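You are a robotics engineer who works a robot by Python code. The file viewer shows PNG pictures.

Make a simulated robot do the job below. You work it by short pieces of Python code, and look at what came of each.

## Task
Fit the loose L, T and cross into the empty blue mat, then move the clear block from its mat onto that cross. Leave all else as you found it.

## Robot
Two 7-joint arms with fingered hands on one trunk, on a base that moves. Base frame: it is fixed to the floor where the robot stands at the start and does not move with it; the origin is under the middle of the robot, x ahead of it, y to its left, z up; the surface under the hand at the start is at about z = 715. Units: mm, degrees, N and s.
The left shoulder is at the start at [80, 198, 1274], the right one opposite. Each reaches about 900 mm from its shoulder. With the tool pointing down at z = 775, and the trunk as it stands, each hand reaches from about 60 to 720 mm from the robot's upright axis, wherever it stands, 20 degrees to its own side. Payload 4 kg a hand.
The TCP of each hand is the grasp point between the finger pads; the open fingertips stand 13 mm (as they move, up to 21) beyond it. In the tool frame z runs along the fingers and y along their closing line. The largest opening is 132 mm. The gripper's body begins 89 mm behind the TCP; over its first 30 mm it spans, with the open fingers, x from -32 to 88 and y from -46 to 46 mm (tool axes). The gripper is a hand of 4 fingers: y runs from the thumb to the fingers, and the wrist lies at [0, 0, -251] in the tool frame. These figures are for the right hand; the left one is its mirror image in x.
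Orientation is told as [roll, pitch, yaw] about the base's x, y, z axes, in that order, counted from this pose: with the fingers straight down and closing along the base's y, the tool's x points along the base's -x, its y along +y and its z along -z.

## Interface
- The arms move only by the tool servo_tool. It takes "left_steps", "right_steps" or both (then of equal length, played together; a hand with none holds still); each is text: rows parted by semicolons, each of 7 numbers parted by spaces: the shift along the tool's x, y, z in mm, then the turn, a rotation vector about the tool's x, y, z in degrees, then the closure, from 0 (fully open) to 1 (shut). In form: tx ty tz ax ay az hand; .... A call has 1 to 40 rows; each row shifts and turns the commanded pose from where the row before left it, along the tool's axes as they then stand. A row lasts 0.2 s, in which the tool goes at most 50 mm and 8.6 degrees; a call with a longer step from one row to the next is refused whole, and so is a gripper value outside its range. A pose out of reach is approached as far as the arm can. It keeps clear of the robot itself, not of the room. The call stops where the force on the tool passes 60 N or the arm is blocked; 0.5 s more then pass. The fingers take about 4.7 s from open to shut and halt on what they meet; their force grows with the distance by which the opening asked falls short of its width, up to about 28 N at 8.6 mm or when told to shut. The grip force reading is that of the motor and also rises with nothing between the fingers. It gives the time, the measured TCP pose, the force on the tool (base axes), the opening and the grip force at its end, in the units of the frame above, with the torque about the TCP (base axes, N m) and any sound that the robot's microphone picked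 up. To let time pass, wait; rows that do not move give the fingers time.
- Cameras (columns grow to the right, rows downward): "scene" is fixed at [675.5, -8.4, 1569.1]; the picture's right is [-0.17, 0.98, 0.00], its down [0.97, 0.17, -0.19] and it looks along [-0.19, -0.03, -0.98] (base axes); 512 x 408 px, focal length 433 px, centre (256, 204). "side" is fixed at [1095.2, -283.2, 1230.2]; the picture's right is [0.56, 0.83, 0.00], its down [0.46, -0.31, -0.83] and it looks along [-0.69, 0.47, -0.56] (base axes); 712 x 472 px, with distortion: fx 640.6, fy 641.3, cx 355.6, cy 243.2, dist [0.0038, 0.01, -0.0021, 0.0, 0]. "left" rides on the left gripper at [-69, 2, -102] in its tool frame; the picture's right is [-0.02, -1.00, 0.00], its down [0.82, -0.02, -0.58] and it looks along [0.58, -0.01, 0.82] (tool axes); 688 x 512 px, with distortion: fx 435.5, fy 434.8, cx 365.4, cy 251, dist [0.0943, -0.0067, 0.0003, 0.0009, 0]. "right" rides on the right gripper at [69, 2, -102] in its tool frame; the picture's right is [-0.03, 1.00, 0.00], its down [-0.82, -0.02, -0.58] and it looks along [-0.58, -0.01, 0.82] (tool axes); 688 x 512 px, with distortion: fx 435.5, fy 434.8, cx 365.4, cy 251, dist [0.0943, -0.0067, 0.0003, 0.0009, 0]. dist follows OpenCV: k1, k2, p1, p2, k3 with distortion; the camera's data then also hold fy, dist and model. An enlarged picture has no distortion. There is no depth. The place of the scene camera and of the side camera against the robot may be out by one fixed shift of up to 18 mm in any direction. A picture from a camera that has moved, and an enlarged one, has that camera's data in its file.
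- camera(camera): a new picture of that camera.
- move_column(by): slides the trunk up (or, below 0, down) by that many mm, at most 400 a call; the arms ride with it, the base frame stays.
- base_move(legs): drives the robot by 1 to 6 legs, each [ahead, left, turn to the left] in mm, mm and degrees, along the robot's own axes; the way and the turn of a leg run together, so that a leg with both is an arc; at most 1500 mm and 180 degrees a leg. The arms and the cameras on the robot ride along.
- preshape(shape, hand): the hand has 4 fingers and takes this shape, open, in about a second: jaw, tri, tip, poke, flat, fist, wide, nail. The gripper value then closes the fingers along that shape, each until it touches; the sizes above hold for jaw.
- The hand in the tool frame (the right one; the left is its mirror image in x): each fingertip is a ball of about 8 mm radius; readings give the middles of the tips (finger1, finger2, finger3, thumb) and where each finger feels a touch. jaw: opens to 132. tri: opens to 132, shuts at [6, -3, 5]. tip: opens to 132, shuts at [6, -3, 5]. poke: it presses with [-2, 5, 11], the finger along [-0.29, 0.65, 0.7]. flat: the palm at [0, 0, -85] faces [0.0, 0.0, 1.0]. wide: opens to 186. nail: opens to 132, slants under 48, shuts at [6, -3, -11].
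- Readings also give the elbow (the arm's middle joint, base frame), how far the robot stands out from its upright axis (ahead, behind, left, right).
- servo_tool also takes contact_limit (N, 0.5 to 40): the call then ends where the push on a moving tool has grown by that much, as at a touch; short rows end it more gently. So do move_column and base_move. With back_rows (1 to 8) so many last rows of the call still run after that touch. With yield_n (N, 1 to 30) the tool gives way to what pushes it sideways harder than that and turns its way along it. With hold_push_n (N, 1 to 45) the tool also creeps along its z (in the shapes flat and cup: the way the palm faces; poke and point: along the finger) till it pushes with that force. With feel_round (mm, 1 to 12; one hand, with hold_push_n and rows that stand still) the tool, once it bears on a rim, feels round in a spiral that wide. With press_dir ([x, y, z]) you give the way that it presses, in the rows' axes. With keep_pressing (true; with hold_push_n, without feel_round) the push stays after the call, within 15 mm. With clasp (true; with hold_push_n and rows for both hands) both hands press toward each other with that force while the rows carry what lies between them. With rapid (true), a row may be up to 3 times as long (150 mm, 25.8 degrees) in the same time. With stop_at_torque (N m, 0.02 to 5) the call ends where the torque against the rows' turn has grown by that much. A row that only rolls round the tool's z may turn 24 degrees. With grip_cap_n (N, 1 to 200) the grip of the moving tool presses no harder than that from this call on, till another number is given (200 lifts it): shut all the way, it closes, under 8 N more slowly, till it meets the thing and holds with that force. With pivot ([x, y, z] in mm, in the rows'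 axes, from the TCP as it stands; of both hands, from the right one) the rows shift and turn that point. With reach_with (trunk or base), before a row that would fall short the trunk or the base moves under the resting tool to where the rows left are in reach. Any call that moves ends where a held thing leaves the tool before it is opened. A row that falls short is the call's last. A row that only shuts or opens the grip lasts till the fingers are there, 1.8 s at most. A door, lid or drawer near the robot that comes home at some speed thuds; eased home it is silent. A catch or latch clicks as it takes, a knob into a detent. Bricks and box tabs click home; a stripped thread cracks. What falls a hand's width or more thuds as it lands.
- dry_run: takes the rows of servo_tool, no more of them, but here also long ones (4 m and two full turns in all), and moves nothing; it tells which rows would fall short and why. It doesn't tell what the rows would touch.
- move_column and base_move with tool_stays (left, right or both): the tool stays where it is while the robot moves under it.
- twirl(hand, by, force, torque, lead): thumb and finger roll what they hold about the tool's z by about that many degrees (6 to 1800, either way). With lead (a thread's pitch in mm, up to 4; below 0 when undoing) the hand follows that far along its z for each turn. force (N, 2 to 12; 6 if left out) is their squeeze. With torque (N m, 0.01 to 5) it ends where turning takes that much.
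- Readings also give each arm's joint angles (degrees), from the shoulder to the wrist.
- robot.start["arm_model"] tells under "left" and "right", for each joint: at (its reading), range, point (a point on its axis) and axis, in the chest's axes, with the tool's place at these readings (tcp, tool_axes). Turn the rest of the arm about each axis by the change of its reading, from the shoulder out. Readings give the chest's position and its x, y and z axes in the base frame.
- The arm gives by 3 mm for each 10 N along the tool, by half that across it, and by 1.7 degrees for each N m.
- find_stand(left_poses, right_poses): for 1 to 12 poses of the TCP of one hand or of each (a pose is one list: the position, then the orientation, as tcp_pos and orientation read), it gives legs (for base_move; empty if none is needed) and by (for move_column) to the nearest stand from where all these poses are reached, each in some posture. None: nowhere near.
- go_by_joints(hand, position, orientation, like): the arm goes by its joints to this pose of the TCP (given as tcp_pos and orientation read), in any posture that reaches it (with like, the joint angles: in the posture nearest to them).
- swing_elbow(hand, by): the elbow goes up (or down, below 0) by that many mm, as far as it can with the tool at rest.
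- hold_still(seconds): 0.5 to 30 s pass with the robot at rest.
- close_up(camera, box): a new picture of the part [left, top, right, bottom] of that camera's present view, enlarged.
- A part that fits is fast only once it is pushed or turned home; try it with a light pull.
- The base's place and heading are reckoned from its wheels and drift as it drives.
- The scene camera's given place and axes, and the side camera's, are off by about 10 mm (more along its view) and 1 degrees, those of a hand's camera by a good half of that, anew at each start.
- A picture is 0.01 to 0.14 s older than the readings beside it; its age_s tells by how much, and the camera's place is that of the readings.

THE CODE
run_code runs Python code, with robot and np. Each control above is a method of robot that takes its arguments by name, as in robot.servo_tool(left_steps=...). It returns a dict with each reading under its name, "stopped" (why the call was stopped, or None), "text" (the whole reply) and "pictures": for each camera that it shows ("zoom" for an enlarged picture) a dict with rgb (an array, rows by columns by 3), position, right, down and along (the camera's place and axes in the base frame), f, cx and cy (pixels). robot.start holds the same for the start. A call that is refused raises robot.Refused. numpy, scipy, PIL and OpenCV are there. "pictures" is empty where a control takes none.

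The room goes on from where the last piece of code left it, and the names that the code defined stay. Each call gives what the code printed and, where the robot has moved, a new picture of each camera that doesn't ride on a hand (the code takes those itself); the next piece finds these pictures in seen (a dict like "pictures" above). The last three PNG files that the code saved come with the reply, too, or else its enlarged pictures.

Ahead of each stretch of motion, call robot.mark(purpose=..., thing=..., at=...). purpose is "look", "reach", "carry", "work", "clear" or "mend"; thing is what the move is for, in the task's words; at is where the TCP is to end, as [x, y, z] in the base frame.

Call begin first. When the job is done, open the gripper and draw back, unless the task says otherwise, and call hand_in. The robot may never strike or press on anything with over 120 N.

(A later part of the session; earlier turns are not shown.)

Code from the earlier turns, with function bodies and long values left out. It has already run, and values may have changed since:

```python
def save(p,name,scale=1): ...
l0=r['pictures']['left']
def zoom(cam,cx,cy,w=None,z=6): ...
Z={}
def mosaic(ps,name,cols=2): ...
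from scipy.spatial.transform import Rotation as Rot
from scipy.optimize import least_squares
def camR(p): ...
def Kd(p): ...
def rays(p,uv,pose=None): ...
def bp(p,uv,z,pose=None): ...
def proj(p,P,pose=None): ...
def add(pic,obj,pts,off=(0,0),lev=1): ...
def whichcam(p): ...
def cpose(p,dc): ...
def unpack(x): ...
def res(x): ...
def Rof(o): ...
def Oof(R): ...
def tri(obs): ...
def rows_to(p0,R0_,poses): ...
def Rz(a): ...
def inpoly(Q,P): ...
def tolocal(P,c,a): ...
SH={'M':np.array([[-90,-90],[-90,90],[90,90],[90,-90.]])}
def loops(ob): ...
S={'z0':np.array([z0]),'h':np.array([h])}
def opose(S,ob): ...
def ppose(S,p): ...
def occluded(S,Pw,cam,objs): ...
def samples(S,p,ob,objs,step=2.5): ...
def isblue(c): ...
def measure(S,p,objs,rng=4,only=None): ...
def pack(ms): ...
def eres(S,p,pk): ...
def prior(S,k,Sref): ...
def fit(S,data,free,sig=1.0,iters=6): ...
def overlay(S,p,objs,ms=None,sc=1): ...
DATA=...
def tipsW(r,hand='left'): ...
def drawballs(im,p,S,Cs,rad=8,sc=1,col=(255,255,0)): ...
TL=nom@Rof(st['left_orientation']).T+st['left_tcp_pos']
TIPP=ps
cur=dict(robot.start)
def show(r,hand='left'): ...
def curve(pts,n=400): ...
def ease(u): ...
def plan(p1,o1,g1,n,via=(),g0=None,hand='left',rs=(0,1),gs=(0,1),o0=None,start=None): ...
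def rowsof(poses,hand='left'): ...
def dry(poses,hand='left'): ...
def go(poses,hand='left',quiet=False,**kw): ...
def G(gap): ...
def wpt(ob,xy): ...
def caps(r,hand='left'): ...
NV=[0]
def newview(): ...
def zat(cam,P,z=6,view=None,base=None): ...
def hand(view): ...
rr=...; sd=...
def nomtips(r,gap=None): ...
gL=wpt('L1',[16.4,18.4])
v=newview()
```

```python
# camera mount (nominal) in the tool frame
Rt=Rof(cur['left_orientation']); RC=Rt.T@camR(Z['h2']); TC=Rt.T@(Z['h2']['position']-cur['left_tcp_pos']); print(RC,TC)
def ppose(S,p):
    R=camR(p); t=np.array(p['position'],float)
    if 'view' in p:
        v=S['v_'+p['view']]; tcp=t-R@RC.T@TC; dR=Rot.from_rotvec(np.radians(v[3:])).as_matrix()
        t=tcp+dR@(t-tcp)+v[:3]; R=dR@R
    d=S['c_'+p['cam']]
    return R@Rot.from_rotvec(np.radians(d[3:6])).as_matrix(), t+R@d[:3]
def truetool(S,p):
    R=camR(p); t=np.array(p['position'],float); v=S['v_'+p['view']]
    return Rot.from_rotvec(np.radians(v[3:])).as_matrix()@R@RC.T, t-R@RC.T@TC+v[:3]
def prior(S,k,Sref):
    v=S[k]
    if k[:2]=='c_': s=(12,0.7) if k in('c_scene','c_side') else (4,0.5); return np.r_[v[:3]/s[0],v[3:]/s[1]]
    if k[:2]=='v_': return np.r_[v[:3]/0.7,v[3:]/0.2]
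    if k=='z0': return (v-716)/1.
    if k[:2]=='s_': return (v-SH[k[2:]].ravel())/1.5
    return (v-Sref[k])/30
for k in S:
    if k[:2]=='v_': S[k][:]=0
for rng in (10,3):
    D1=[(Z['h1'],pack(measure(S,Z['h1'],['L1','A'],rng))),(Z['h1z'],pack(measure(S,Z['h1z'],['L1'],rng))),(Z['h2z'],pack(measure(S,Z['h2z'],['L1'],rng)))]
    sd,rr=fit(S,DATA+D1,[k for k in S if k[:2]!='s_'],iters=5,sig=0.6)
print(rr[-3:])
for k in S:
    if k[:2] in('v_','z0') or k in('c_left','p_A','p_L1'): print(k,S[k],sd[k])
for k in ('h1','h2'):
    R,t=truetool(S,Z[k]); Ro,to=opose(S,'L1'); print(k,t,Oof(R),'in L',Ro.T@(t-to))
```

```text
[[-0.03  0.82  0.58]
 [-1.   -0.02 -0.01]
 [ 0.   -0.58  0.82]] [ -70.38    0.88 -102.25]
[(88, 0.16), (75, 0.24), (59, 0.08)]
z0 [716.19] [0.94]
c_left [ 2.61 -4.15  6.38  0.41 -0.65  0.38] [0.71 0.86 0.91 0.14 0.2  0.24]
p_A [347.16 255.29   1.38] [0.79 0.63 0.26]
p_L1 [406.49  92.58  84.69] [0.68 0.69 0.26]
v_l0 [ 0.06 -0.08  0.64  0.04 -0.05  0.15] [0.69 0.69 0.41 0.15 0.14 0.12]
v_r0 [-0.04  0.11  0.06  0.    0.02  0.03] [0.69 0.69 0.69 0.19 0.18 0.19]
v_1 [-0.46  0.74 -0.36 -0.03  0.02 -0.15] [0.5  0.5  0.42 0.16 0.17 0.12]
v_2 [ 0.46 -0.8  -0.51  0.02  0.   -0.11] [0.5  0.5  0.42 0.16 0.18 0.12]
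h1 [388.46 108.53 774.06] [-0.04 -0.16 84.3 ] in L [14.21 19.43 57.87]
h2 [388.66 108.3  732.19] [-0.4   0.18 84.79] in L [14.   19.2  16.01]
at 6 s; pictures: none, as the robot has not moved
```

```python
TC=np.array([-69.,2,-102])
RCs=[Rof(o).T@camR(p) for o,p in (([-0.1,0,0.1],l0),([0.2,-0.2,84.4],Z['h1']),(cur['left_orientation'],Z['h2']))]
print([Rot.from_matrix(RCs[0].T@x).as_rotvec(degrees=True) for x in RCs]); RC=Rot.from_matrix(RCs).mean().as_matrix()
r=robot.camera(camera='left'); print([k for k in r], r['pictures']['left']['position'], Z['h2']['position'], Z['h2z']['position'])
robot.mark(purpose='reach',thing='loose L',at=[float(gL[0]),float(gL[1]),733.])
r=robot.servo_tool(left_steps='0 0 0 0 0 0 1',grip_cap_n=12); cur.update(r); show(r)
v=newview(); Z['h3']=hand(v); Z['h3z']=zat('left',[*wpt('L1',[8,12]),730],z=1.6,view=v,base=Z['h3'])
Z['s3']=zat('side',[*gL,735],z=6)
mosaic([drawballs(overlay(S,Z[k],['L1']),Z[k],S,tipsW(cur)) for k in ('h3z','s3')],'m1.png')
```

```text
[array([0., 0., 0.]), array([ 0.05,  0.22, -0.18]), array([ 0.07, -0.03, -0.28])]
['stopped', 'text', 'taken', 'pictures'] [392.9 179.7 834.7] [392.9 179.7 834.7] [392.9 179.7 834.7]
  stopped None
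  t 7.6
  left_tcp_pos [388.1, 109.3, 732.7]
  left_orientation [-0.4, 0.2, 84.9]
  left_ft_force [-0.5, 0.3, -0.1]
  left_mean force [0.05, -0.15, 0.25]
  left_wrist_torque [-0.01, 0.0, -0.02]
  left_finger_gap 15.1
  left_gripper_force 12.1
  left_shape jaw
  left_fingertips [[-18.1, 14.2, 3.8], [18.1, 14.5, 4.4], [18.2, -14.2, 5.0], [-18.2, -13.7, 5.6]]
  left_touch [[-18.9, 9.8, 4.1], [18.0, 9.6, 4.0], [17.9, -7.8, 4.7], [-18.3, -7.4, 4.9]]
  left_joint angles [-15.8, -21.8, 35.5, 87.4, 135.8, 125.7, -33.5]
  left_elbow [89.8, 193.6, 962.9]
  left joints allow a turn about the tool's z of [140.0, -210.0]
  trunk travel left (down, up) [-684.0, 156.0]
  robot x, y, heading [1.4, 1.1, -0.1]
  chest position [1.0, 1.8, 1271.7]
at 8 s; pictures: scene, side, m1.png
```

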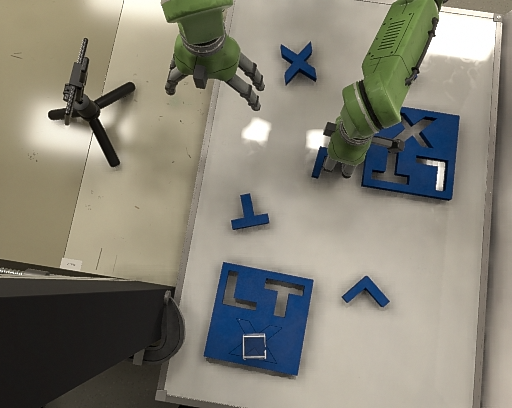

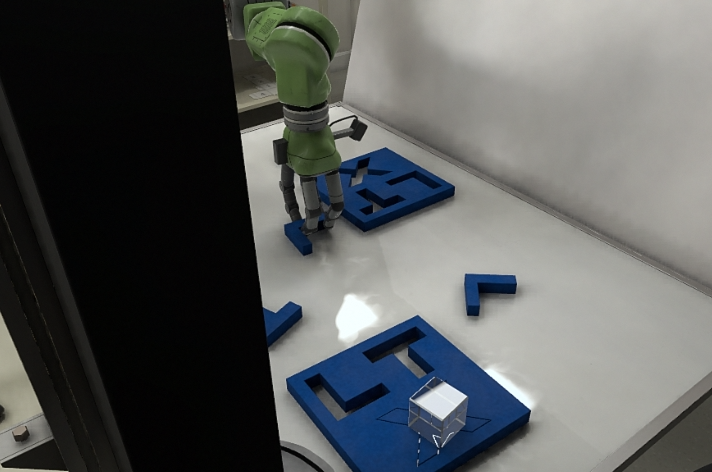

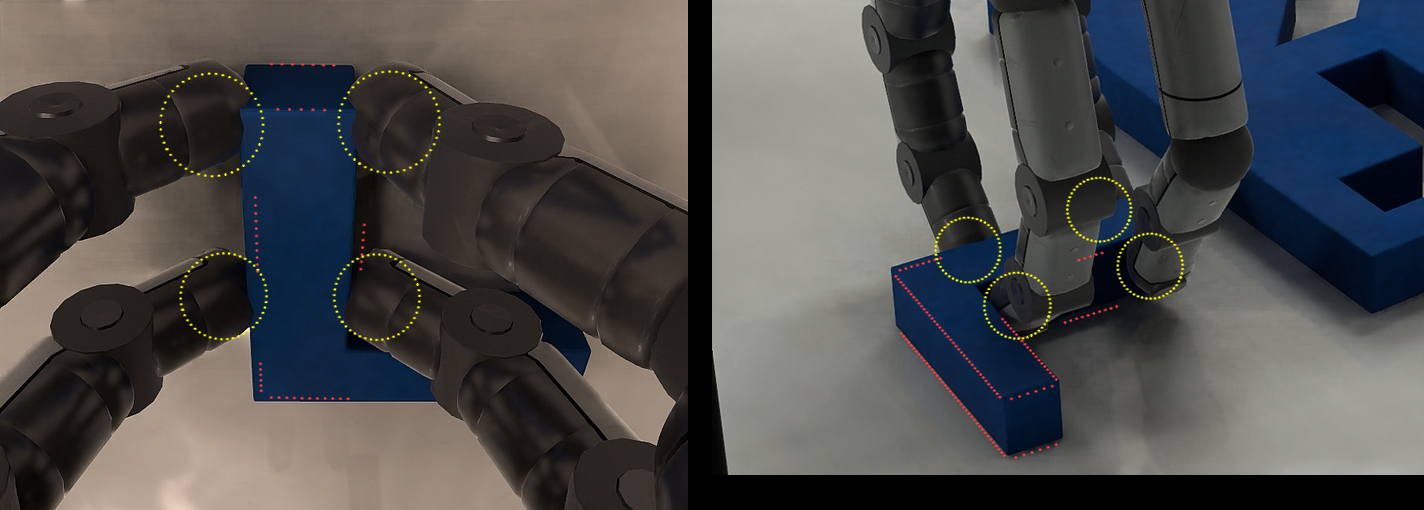

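```python
def seat(piece,hole,a0=0):
    Pp=S['s_'+piece].reshape(-1,2); Hh=S['s_'+hole].reshape(-1,2); c=Hh.mean(0)
    Q=Pp@Rz(a0)[:2,:2].T+c; idx=[int(np.argmin(np.linalg.norm(Hh-q,axis=1))) for q in Q]; Hh=Hh[idx]
    E=np.roll(Hh,-1,0)-Hh; N=np.c_[-E[:,1],E[:,0]]/np.linalg.norm(E,axis=1)[:,None]
    def gaps(x):
        Q=Pp@Rz(x[2])[:2,:2].T+x[:2]; return np.r_[((Hh-Q)*N).sum(1),((Hh-np.roll(Q,-1,0))*N).sum(1)]
    s=least_squares(lambda x:gaps(x)-x[3],[*c,a0,0.8]); print(piece,s.x,gaps(s.x).min(),gaps(s.x).max()); return s.x[:3]
SEAT={k:seat(k,'h'+k) for k in 'LTX'}; seat('X','hX',180)
def seatpose(k,dz,mat='A'):
    R,t=opose(S,mat); return R@Rz(SEAT[k][2]), R@np.r_[SEAT[k][:2],dz]+t
def setpose(name,R,t):
    e=Rot.from_matrix(R).as_euler('xyz',degrees=True); S['p_'+name]=np.array([t[0],t[1],e[2],t[2],e[0],e[1]])
def track(pics,objs,free,rngs=(12,5,3),sig=0.5):
    for rng in rngs:
        D=[(p,pack(measure(S,p,objs,rng))) for p in pics]
        sd,rr=fit(S,D,free,iters=5,sig=sig)
    print('res',rr)
    for k in free: print(k,S[k],'sd',sd[k])
    return D
def caps(r,hand='left'):
    R=Rof(r[hand+'_orientation']); p=np.array(r[hand+'_tcp_pos']); out=[]
    for t in np.array(r[hand+'_fingertips']):
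        sg=np.sign(t[1]); k=np.array([t[0],sg*(0.45*abs(t[1])+28),-28]); b=np.array([t[0],sg*34,-85])
        out+=[(R@t+p,R@k+p,9.5),(R@k+p,R@b+p,13.)]
    return out
for k in ('h3','h3z','s3'): Z[k]['caps']=caps(cur)
Z['h3z']['view']='2'
setpose('Lg',*opose(S,'L1'))
track([Z['h3z'],Z['s3']],['Lg'],['p_Lg'])
def inhand(ob,p):
    R,t=truetool(S,p); Ro,to=opose(S,ob); return R.T@Ro,R.T@(to-t)
def toolfor(rel,Ro,to):
    R=Ro@rel[0].T; return R,to-R@rel[1]
rel=inhand('Lg',Z['h3z']); R,t=toolfor(rel,*seatpose('L',S['h'][0]+9)); print('target',t,Oof(R))
def settrue(p):
    R,t=truetool(S,p); print('read',cur['left_tcp_pos'],cur['left_orientation'],'true',t,Oof(R)); cur['left_tcp_pos']=t; cur['left_orientation']=Oof(R)
settrue(Z['h3z'])
p0=np.array(cur['left_tcp_pos'])
ps=plan(t,Oof(R),1,20,via=[p0+[0,0,70],t+[0,0,45]],rs=(0.15,0.9))
print(np.array([q[0] for q in ps]).T)
ok=dry(ps)
```

```text
L [37.42 47.55  0.13  0.83] 0.7316402238409965 0.8896405746471489
T [ 48.87 -36.82   0.01   0.75] 0.5668689604097602 0.9885905483750861
X [-43.23  -1.98  -0.39   0.8 ] 0.5006539743659133 1.0939910975949954
X [-42.93  -1.98 179.62   0.8 ] 0.020761439361260403 1.776343600516383
res [(47, 0.12), (64, 0.13)]
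p_Lg [405.14  92.76  85.21 716.91   0.52  -0.13] sd [0.03 0.03 0.05 0.04 0.08 0.1 ]
target [398.73 321.3  757.15] [-0.77  0.27  1.14]
read [388.1, 109.3, 732.7] [-0.4, 0.2, 84.9] true [389.49 109.86 732.4 ] [-0.25  0.14 84.84]
[[389.49 389.51 389.56 389.72 390.03 390.54 391.21 392.   392.85 393.73 394.61 395.48 396.3  397.06 397.72 398.23 398.56 398.7  398.73 398.73]
 [109.88 110.19 111.49 114.99 122.14 133.75 149.23 167.27 186.76 206.89 227.07 246.82 265.65 282.99 298.09 309.92 317.34 320.5  321.25 321.3 ]
 [734.36 739.96 748.7  759.84 771.96 783.1  791.72 797.49 800.79 802.16 802.12 801.07 798.82 795.06 789.46 781.84 772.89 764.65 759.1  757.15]]
DRY every row is in reach
at 8 s; pictures: scene, side
```

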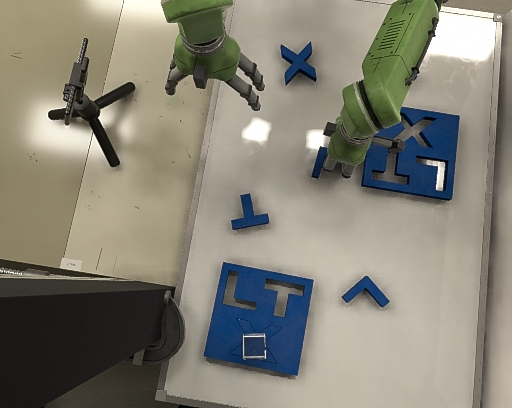

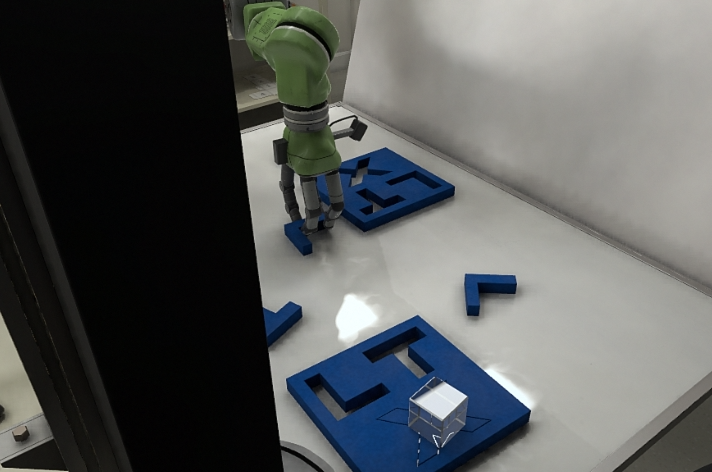

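```python
robot.mark(purpose='carry',thing='loose L',at=[float(t[0]),float(t[1]),745.])
r=go(ps)
def lookheld(name,piece,rel,tag,zs=5):
    v=newview(); h=hand(v); R,t=truetool(S,h); setpose(name,R@rel[0],t+R@rel[1]); c=opose(S,name)[1]
    ps=[h,zat('left',c,z=1.5,view=v,base=h),zat('side',c+[0,0,3],z=zs),zat('scene',c,z=5)]
    for p,k in zip(ps,'hzsc'): Z[k+tag]=p
    return v,ps
v,pics=lookheld('Lg','L',rel,'4')
mosaic([overlay(S,p,['Lg','A']) for p in pics],'m1.png')
```

```text
stopped None
  t 11.9
  left_tcp_pos [398.4, 321.6, 757.8]
  left_orientation [-0.9, 0.7, 1.2]
  left_ft_force [-0.2, 1.1, -0.1]
  left_wrist_torque [0.02, -0.01, 0.04]
  left_finger_gap 15.0
  left_gripper_force 12.0
  left_shape jaw
  left_fingertips [[-18.1, 14.2, 3.8], [18.1, 14.5, 4.4], [18.2, -14.2, 5.0], [-18.6, -13.1, 5.1]]
  left_touch [[-17.8, 9.8, 3.6], [18.5, 10.1, 3.5], [18.8, -7.4, 5.1], [-18.4, -7.6, 4.5]]
  left_joint angles [21.9, -28.4, 59.3, 68.0, 137.5, 123.9, -153.7]
  left_elbow [114.3, 212.8, 999.2]
  left joints allow a turn about the tool's z of [20.0, -330.0]
  trunk travel left (down, up) [-684.0, 156.0]
  robot x, y, heading [1.4, 1.1, -0.1]
  chest position [1.0, 2.3, 1271.7]
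at 12 s; pictures: scene, side, m1.png
```

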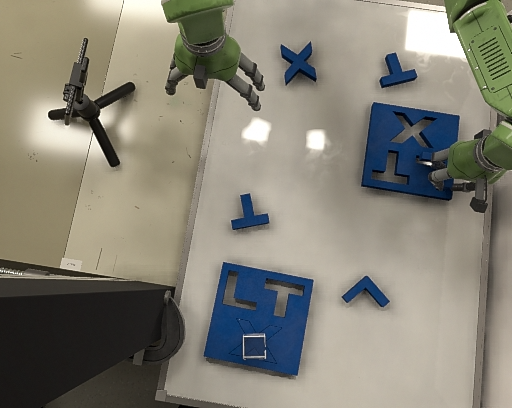

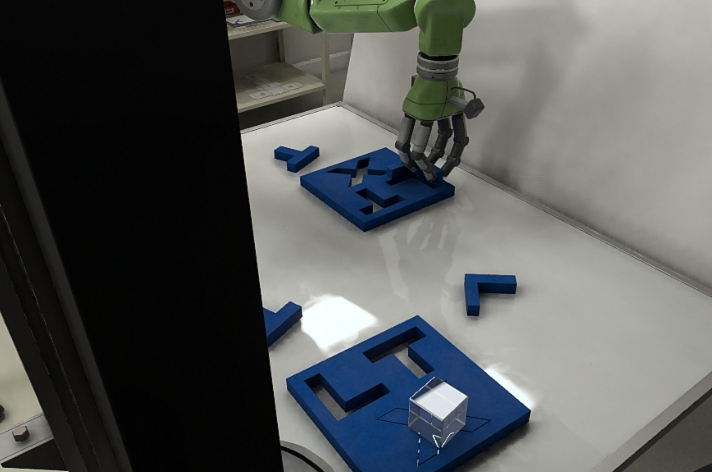

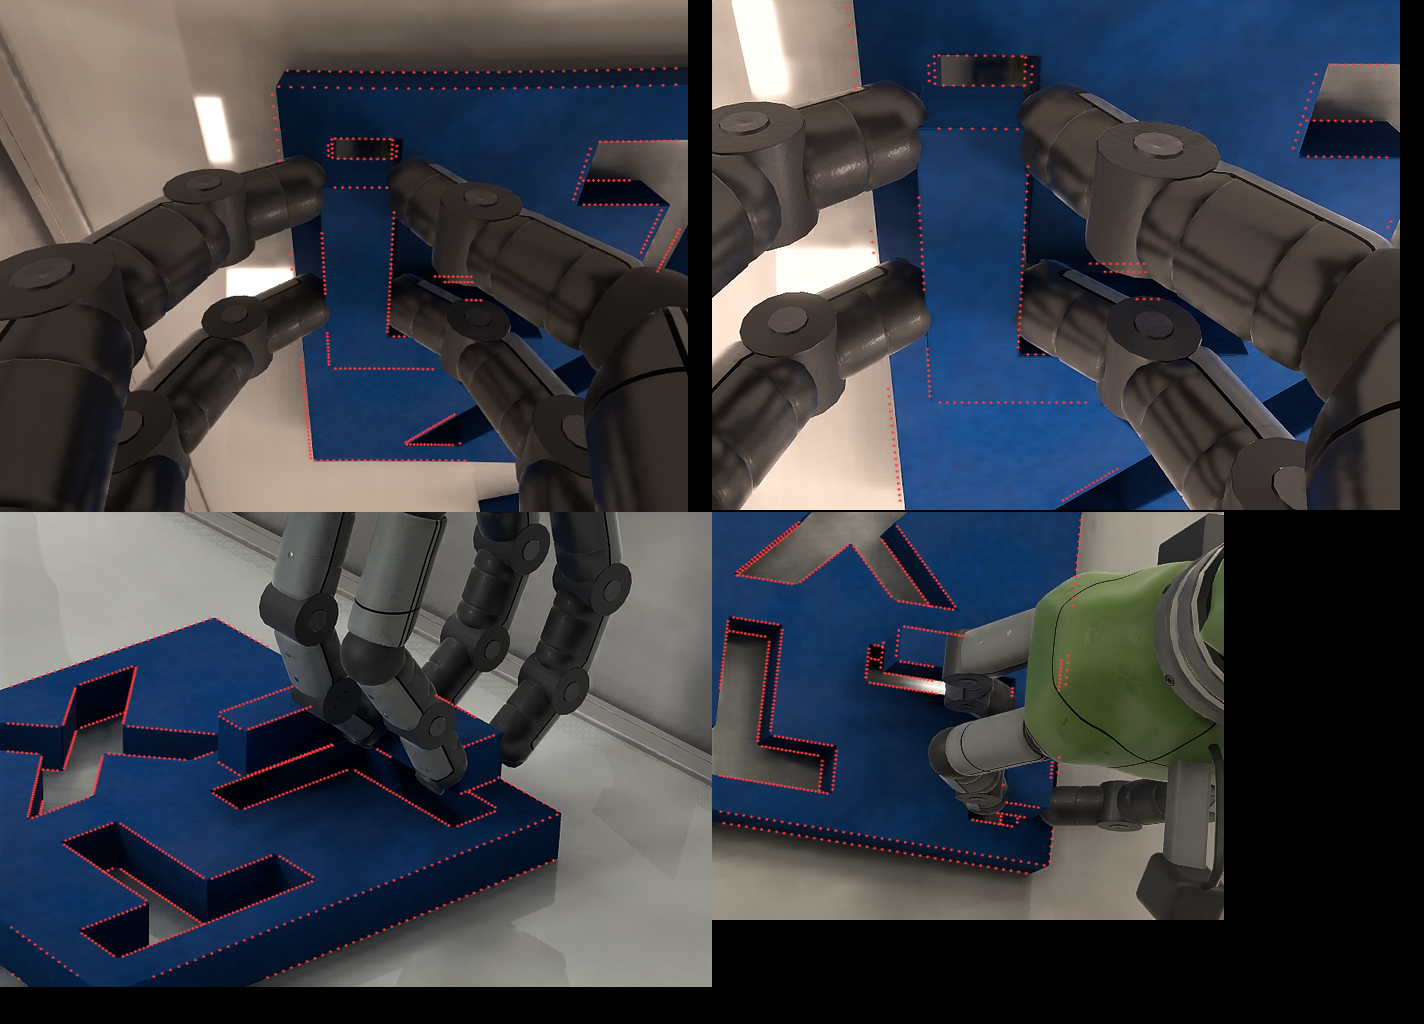

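```python
def align(name,piece,rel,v,pics,others=()):
    objs=[name,'A',*others]
    for rng in (12,6,3):
        D=[(p,pack(measure(S,p,objs,rng,only=['A']))) for p in pics if p['cam']=='left']
        sd,rr=fit(S,D,['v_'+v],iters=5,sig=0.5)
        R,t=truetool(S,pics[0]); setpose(name,R@rel[0],t+R@rel[1])
    print('view',S['v_'+v],sd['v_'+v],rr)
    def err():
        Rs,ts=seatpose(piece,0); Ro,to=opose(S,name); return np.r_[to-ts,Rot.from_matrix(Ro@Rs.T).as_rotvec(degrees=True)]
    print('err by grip ',err())
    for rng in (5,3):
        D2=[(p,pack(measure(S,p,objs,rng,only=[name]))) for p in pics]
        sd,rr=fit(S,D2,['p_'+name],iters=5,sig=0.5)
    print('err by edges',err(),sd['p_'+name],rr)
    return D,D2
pics.append(zat('side',opose(S,'Lg')[1],z=6)); pics.append(zat('scene',opose(S,'Lg')[1],z=6))
D4,D4b=align('Lg','L',rel,v,pics)
def bright(im,g=0.6): return (255*(im/255.)**g).astype(np.uint8)
mosaic([bright(overlay(S,p,['Lg','A'])) for p in (pics[1],pics[4])]+[bright(p['rgb']) for p in (pics[1],pics[4])],'m1.png')
```

```text
view [-0.38  1.28 -0.6   0.04 -0.05 -0.04] [0.03 0.05 0.08 0.06 0.03 0.02] [(153, 0.16), (65, 0.22)]
err by grip  [-0.98  2.46 26.61 -0.12  0.22  0.15]
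err by edges [-1.14  2.45 26.53 -0.02  0.48  0.23] [0.04 0.04 0.06 0.04 0.11 0.12] [(34, 0.18), (39, 0.16), (41, 0.14), (34, 0.1), (38, 0.19), (34, 0.1)]
at 12 s; pictures: m1.png
```

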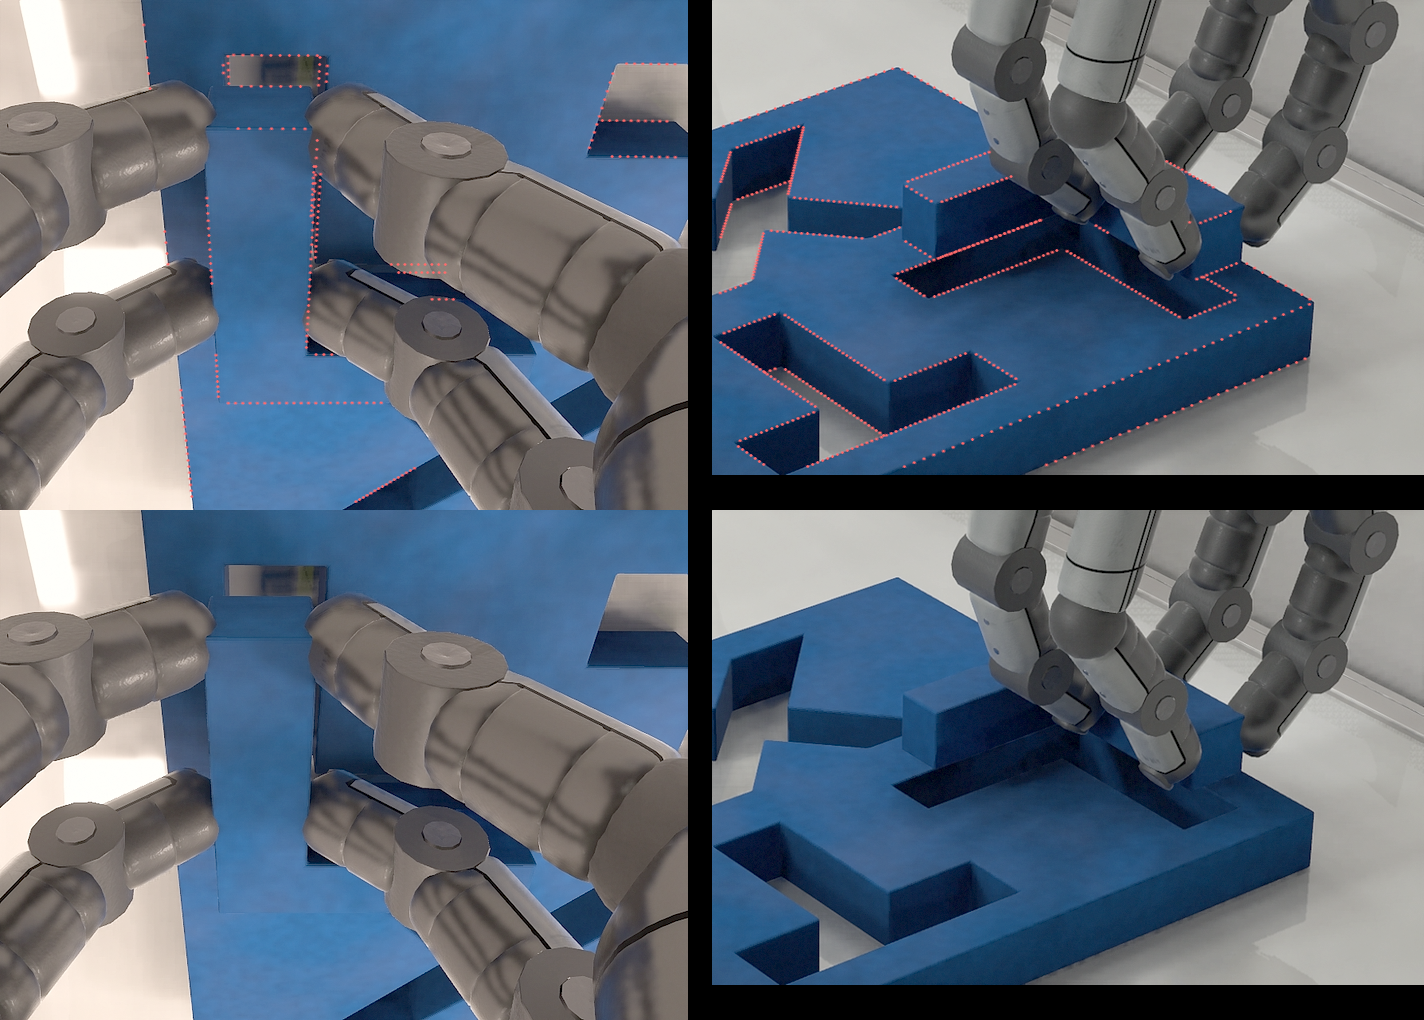

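```python
def approach(name,piece,pics,dz,n=3,**kw):
    rel=inhand(name,pics[0]); settrue(pics[0]); R,t=toolfor(rel,*seatpose(piece,dz)); print('target',t,Oof(R))
    r=go(plan(t,Oof(R),1,n),quiet=True,**kw)
    print({k:r.get(k) for k in ('stopped','t','left_tcp_pos','left_orientation','left_ft_force','left_finger_gap','left_gripper_force')})
    return rel
rel=approach('Lg','L',pics,S['h'][0]+2)
v,pics=lookheld('Lg','L',rel,'5',zs=6)
D5,D5b=align('Lg','L',rel,v,pics)
mosaic([bright(overlay(S,p,['Lg','A'])) for p in pics[1:3]],'m1.png')
```

```text
read [398.4, 321.6, 757.8] [-0.9, 0.7, 1.2] true [397.76 323.83 758.  ] [-0.89  0.49  1.28]
target [398.84 321.31 750.27] [-0.87  0.01  1.05]
{'stopped': None, 't': 13.0, 'left_tcp_pos': [400.4, 318.5, 750.3], 'left_orientation': [-0.9, 0.1, 1.4], 'left_ft_force': [-0.1, -0.6, -0.3], 'left_finger_gap': 15.0, 'left_gripper_force': 12.5}
view [-0.65  2.87  1.32  0.12  0.01  0.02] [0.03 0.05 0.08 0.07 0.03 0.02] [(148, 0.12), (51, 0.17)]
err by grip  [ 0.82 -0.47 18.25  0.05  0.07  0.22]
err by edges [ 0.78 -0.49 18.31 -0.    0.14  0.31] [0.06 0.05 0.08 0.06 0.15 0.14] [(36, 0.11), (41, 0.2), (38, 0.08), (34, 0.1)]
at 13 s; pictures: scene, side, m1.png
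```

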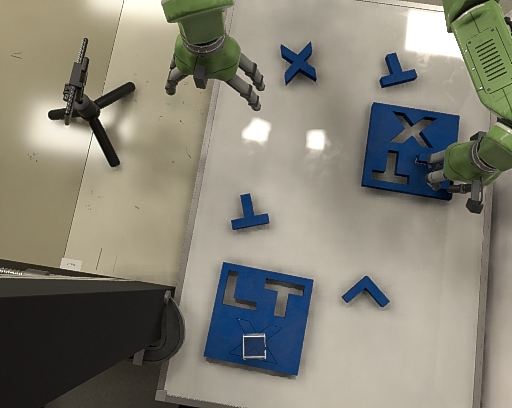

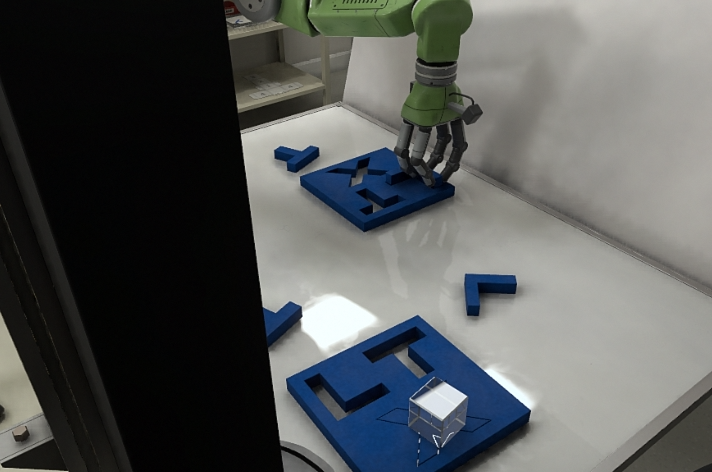

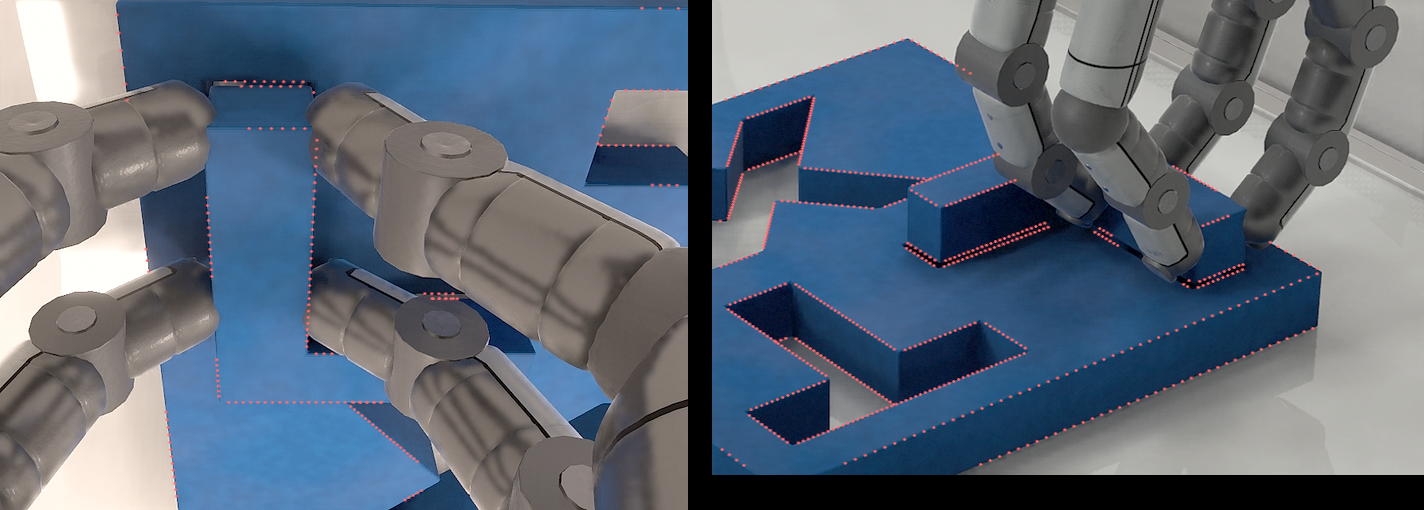

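```python
def insert(name,piece,pics,depth,gain=0.85,lim=3):
    rel=inhand(name,pics[0]); settrue(pics[0]); p0=np.array(cur['left_tcp_pos']); dz=opose(S,name)[1][2]-S['z0'][0]
    R,t=toolfor(rel,*seatpose(piece,dz)); t=p0+gain*(t-p0); tot=dz-S['h'][0]+depth
    zs=np.r_[0.2,np.linspace(0.8,tot,int(np.ceil(tot/1.2)))]
    r=go([(t-[0,0,z],R,1) for z in zs],quiet=True,contact_limit=lim)
    print({k:r.get(k) for k in ('stopped','t','left_tcp_pos','left_orientation','left_ft_force','left_wrist_torque','left_finger_gap','left_gripper_force','left_touch','left_fingertips')})
    return rel
rel=insert('Lg','L',pics,4.5)
v,pics=lookheld('Lg','L',rel,'6',zs=6)
D6,D6b=align('Lg','L',rel,v,pics)
mosaic([bright(overlay(S,p,['Lg','A'])) for p in pics[1:3]]+[bright(p['rgb']) for p in pics[1:3]],'m1.png')
```

```text
read [400.4, 318.5, 750.3] [-0.9, 0.1, 1.4] true [399.61 320.88 749.86] [-0.82  0.08  1.27]
{'stopped': "stopped in row 7 (left hand): the force on the tool changed by as much as was asked; the commanded pose now lies on the row's line, as far along as the tool got", 't': 15.0, 'left_tcp_pos': [398.6, 320.5, 745.2], 'left_orientation': [-0.9, -0.3, 0.8], 'left_ft_force': [0.0, 0.5, 0.3], 'left_wrist_torque': [-0.05, 0.0, -0.02], 'left_finger_gap': 14.7, 'left_gripper_force': 12.2, 'left_touch': [[-18.5, 10.3, 5.1], [17.4, 9.9, 5.1], [18.5, -8.0, 4.6], [-17.9, -7.6, 4.6]], 'left_fingertips': [[-18.2, 14.9, 5.5], [17.8, 15.2, 4.9], [18.2, -14.2, 5.0], [-18.6, -13.1, 5.1]]}
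view [0.3  0.24 0.15 0.13 0.01 0.09] [0.03 0.05 0.08 0.07 0.03 0.02] [(134, 0.11), (44, 0.13)]
err by grip  [-0.53  0.57 14.13  0.08 -0.26 -0.14]
err by edges [-0.51  0.39 14.24 -0.64 -0.9  -0.22] [0.08 0.05 0.08 0.07 0.18 0.17] [(35, 0.16), (38, 0.2), (28, 0.12), (37, 0.3)]
at 15 s; pictures: scene, side, m1.png
```

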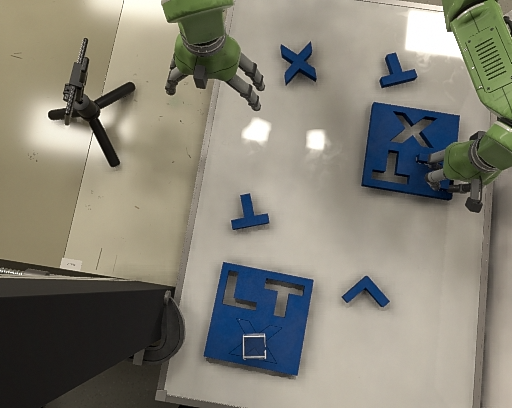

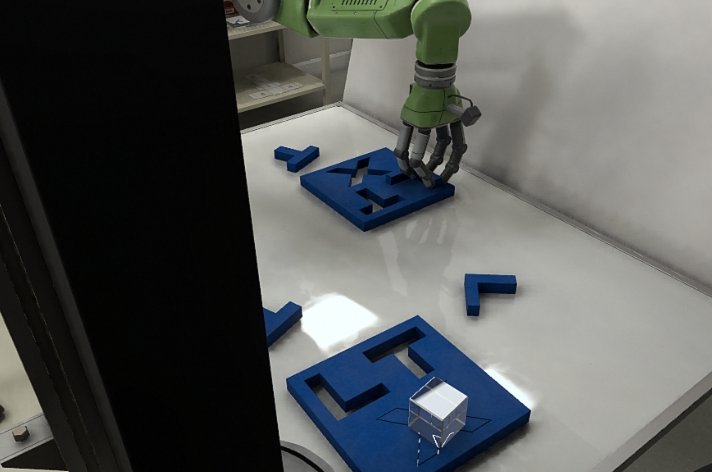

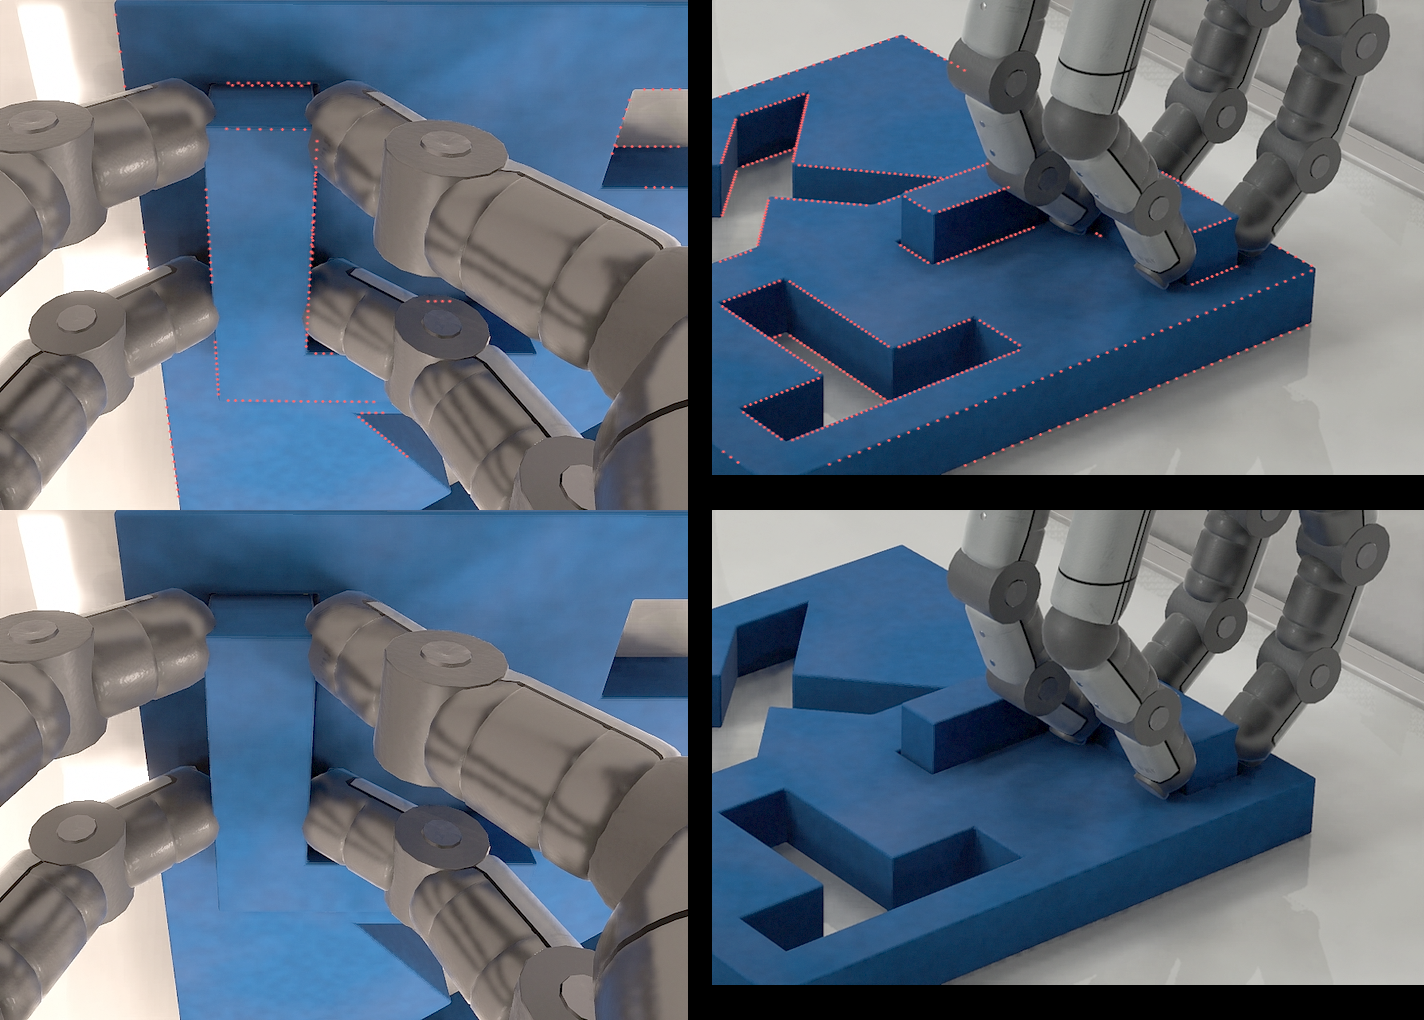

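```python
settrue(pics[0]); p0=np.array(cur['left_tcp_pos']); o0=np.array(cur['left_orientation'])
robot.mark(purpose='clear',thing='loose L',at=[float(x) for x in p0])
r=robot.servo_tool(left_steps='0 0 0 0 0 0 %.3f'%G(27)); cur.update(r); show(r)
v=newview(); h=hand(v); c=seatpose('L',14)[1]
pics=[h,zat('left',c,z=1.5,view=v,base=h),zat('side',c,z=6),zat('scene',c,z=6)]
mosaic([bright(p['rgb']) for p in pics],'m1.png')
```

```text
read [398.6, 320.5, 745.2] [-0.9, -0.3, 0.8] true [398.33 321.8  745.81] [-0.75 -0.32  0.83]
  stopped None
  t 16.3
  left_tcp_pos [398.6, 320.4, 745.5]
  left_orientation [-0.9, -0.3, 0.8]
  left_ft_force [-0.6, 0.4, 0.9]
  left_mean force [-0.02, -0.23, 0.38]
  left_wrist_torque [0.03, 0.0, 0.02]
  left_finger_gap 27.6
  left_gripper_force 0.1
  left_shape jaw
  left_fingertips [[-17.9, 21.9, 4.5], [17.5, 22.6, 5.7], [17.7, -22.2, 4.4], [-18.0, -20.8, 5.0]]
  left_joint angles [21.7, -28.2, 57.0, 68.8, 139.7, 120.5, -151.9]
  left_elbow [110.6, 214.7, 995.6]
  left joints allow a turn about the tool's z of [20.0, -330.0]
  trunk travel left (down, up) [-681.0, 159.0]
  robot x, y, heading [1.4, 1.1, -0.1]
  chest position [0.9, 2.2, 1271.7]
at 16 s; pictures: scene, side, m1.png
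```

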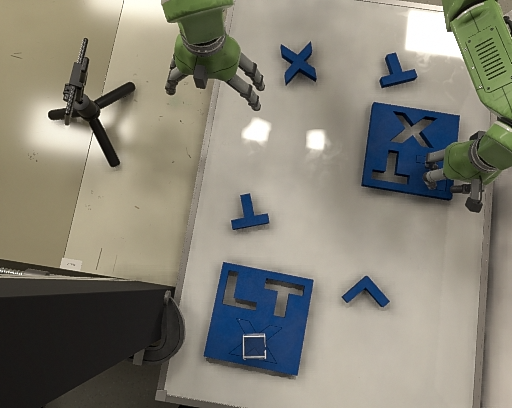

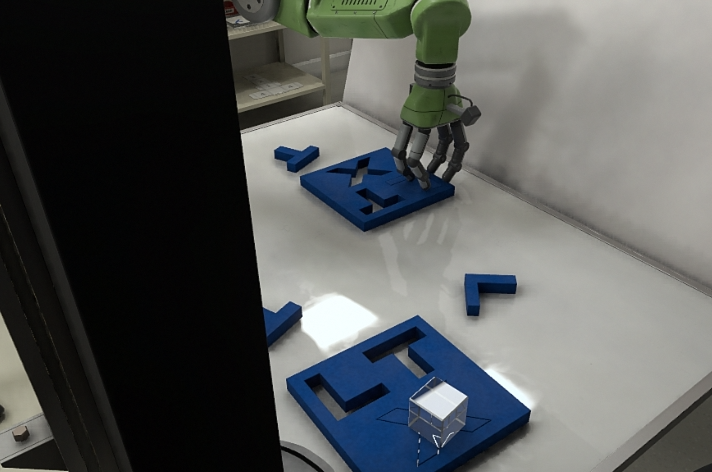

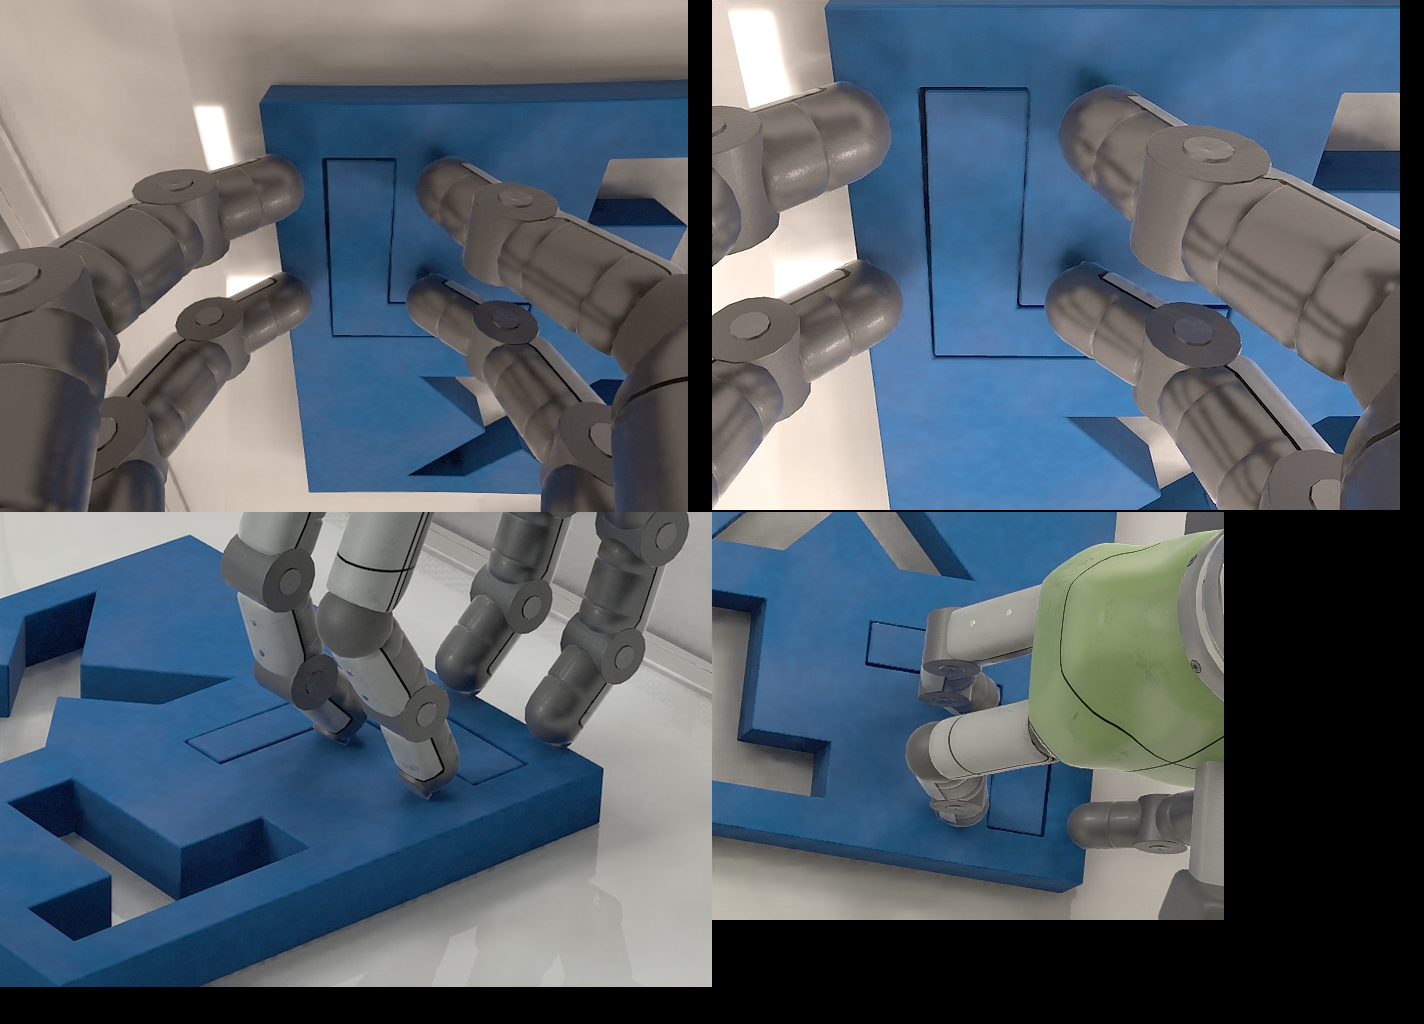

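```python
Z['cT1']=zat('scene',[*wpt('T1',[0,0]),725]); Z['cT1']['caps']=[]
DATA.append((Z['cT1'],pack(measure(S,Z['cT1'],['T1'],3))))
HD=D1+D4+D5
sd,rr=fit(S,DATA+HD,[k for k in S if k[:2] in('c_','z0') or k in('p_A','p_B','p_L1','p_L2','p_T1','p_T2','p_X','v_l0','v_r0','v_1','v_2','v_4','v_5')],iters=5,sig=0.6)
for k in S:
    if k[:2] in('v_','z0') or k in('c_left','p_A','p_T1','p_X'): print(k,S[k],sd.get(k))
for rng in (8,3):
    D=[(p,pack([q for q in measure(S,p,['A'],rng) if q['k']!='hL'])) for p in pics[:2]]; fit(S,D,['v_'+v],sig=0.5)
settrue(pics[0])
gT=wpt('T1',[-20.6,0]); aT=S['p_T1'][2]; print(gT,aT)
p0=np.array(cur['left_tcp_pos'])
ps=plan([*gT,762],[0,0,aT],G(34),16,via=[p0+[0,0,50],[*gT,805]],g0=G(27),gs=(0.2,0.4),rs=(0.1,0.9))
dry(ps+[(np.array([*gT,733.]),Rof([0,0,aT]),G(30))])
```

```text
z0 [716.21] [0.94]
c_left [ 2.08 -3.5   6.62  0.42 -0.8   0.52] [0.53 0.73 0.86 0.1  0.14 0.16]
p_A [346.82 254.81   1.18] [0.51 0.56 0.16]
p_T1 [177.85 201.44  25.2 ] [0.48 0.91 0.16]
p_X [197.32  -7.09 107.28] [0.73 0.86 0.16]
v_l0 [-0.07 -1.23  0.47  0.01 -0.02  0.15] [0.56 0.46 0.32 0.11 0.1  0.09]
v_r0 [-0.09  0.1   0.06  0.    0.01  0.  ] [0.69 0.69 0.69 0.19 0.18 0.19]
v_1 [-0.42  0.7  -0.5  -0.03  0.01 -0.16] [0.49 0.49 0.34 0.15 0.17 0.1 ]
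v_2 [ 0.48 -0.83 -0.64  0.03 -0.01 -0.11] [0.5  0.5  0.34 0.16 0.18 0.1 ]
v_3 [0. 0. 0. 0. 0. 0.] None
v_4 [ 0.21 -0.17 -0.74 -0.01 -0.04 -0.04] [0.45 0.41 0.32 0.12 0.1  0.09]
v_5 [-0.07  1.41  1.17  0.07  0.02  0.02] [0.45 0.41 0.32 0.12 0.1  0.09]
v_6 [0.3  0.24 0.15 0.13 0.01 0.09] None
v_7 [0. 0. 0. 0. 0. 0.] None
read [398.6, 320.4, 745.5] [-0.9, -0.3, 0.8] true [398.9  320.25 745.95] [-0.83 -0.34  0.81]
[159.22 192.67] 25.20050374246275
DRY left hand would fall short: row 9, 10, 11, 12, 13, 14, 15, 17 (row 9: the arm would meet the robot's body; short by 10.0 mm and 1.0 degrees; another posture of the arm reaches the last pose; with reach_with the robot looks for a place from which the rows are in reach)
at 16 s; pictures: scene, side, 093_zoom.png
```

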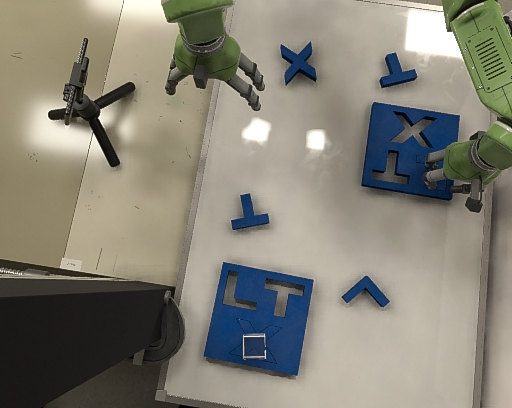

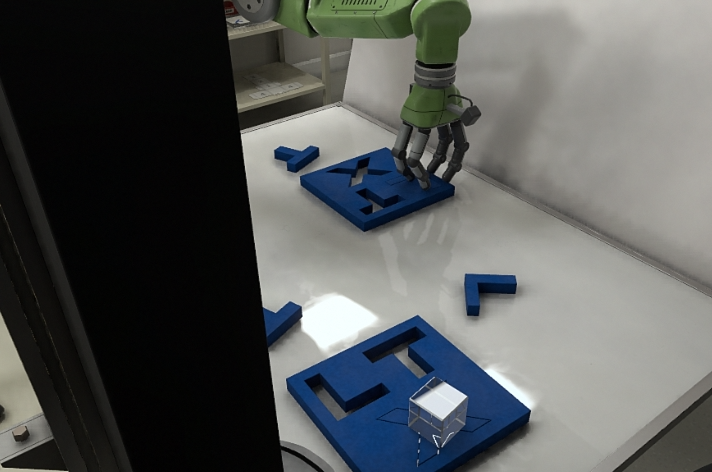

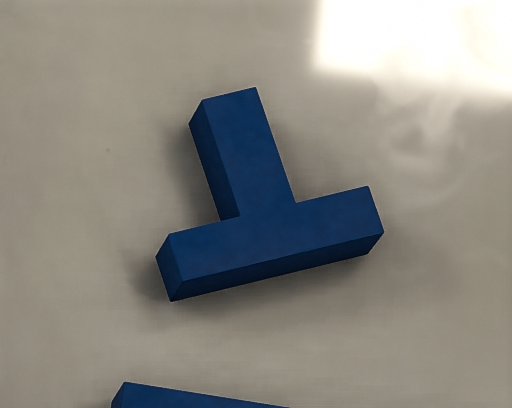

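```python
for via in ([p0+[0,0,45],[300,195,790],[*gT,785]],[p0+[0,0,45],[300,170,785],[gT[0]+10,gT[1]-5,775]]):
    ps=plan([*gT,760],[0,0,aT],G(34),16,via=via,g0=G(27),gs=(0.2,0.4),rs=(0.1,0.9))
    print(np.array([q[0] for q in ps]).T)
    dry(ps+[(np.array([*gT,746.]),Rof([0,0,aT]),G(30)),(np.array([*gT,733.]),Rof([0,0,aT]),G(30))])
print(robot.find_stand(left_poses=[[*map(float,gT),733,0,0,float(aT)],[*map(float,gT),770,0,0,float(aT)],[197,-7,733,0,0,107],[197,-7,775,0,0,107],[304,252,746,0,0,1],[376,218,746,0,0,1]])['text'])
```

```text
[[398.82 397.53 392.17 381.17 366.35 349.37 329.65 305.96 279.04 250.74 223.4  198.93 178.73 164.84 159.61 159.22]
 [320.14 318.51 311.71 297.79 279.02 257.52 235.81 216.98 203.19 195.64 193.73 193.33 192.99 192.76 192.68 192.67]
 [749.6  759.67 772.98 783.54 789.04 790.47 790.22 789.76 789.08 788.22 787.23 784.86 780.09 772.33 763.62 760.  ]]
DRY every row is in reach
[[398.82 397.46 392.05 381.67 368.09 352.66 335.17 313.58 287.64 258.92 230.99 206.22 185.57 170.27 161.57 159.22]
 [320.11 318.06 309.83 294.06 273.44 249.99 225.59 203.41 186.64 178.51 179.33 182.88 186.26 189.31 191.7  192.67]
 [749.68 759.91 772.81 782.36 787.1  788.12 787.1  785.69 783.91 781.83 779.71 777.   773.14 768.13 762.72 760.  ]]
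DRY every row is in reach
legs: []
by: 0.0
at 16 s; pictures: scene, side
```

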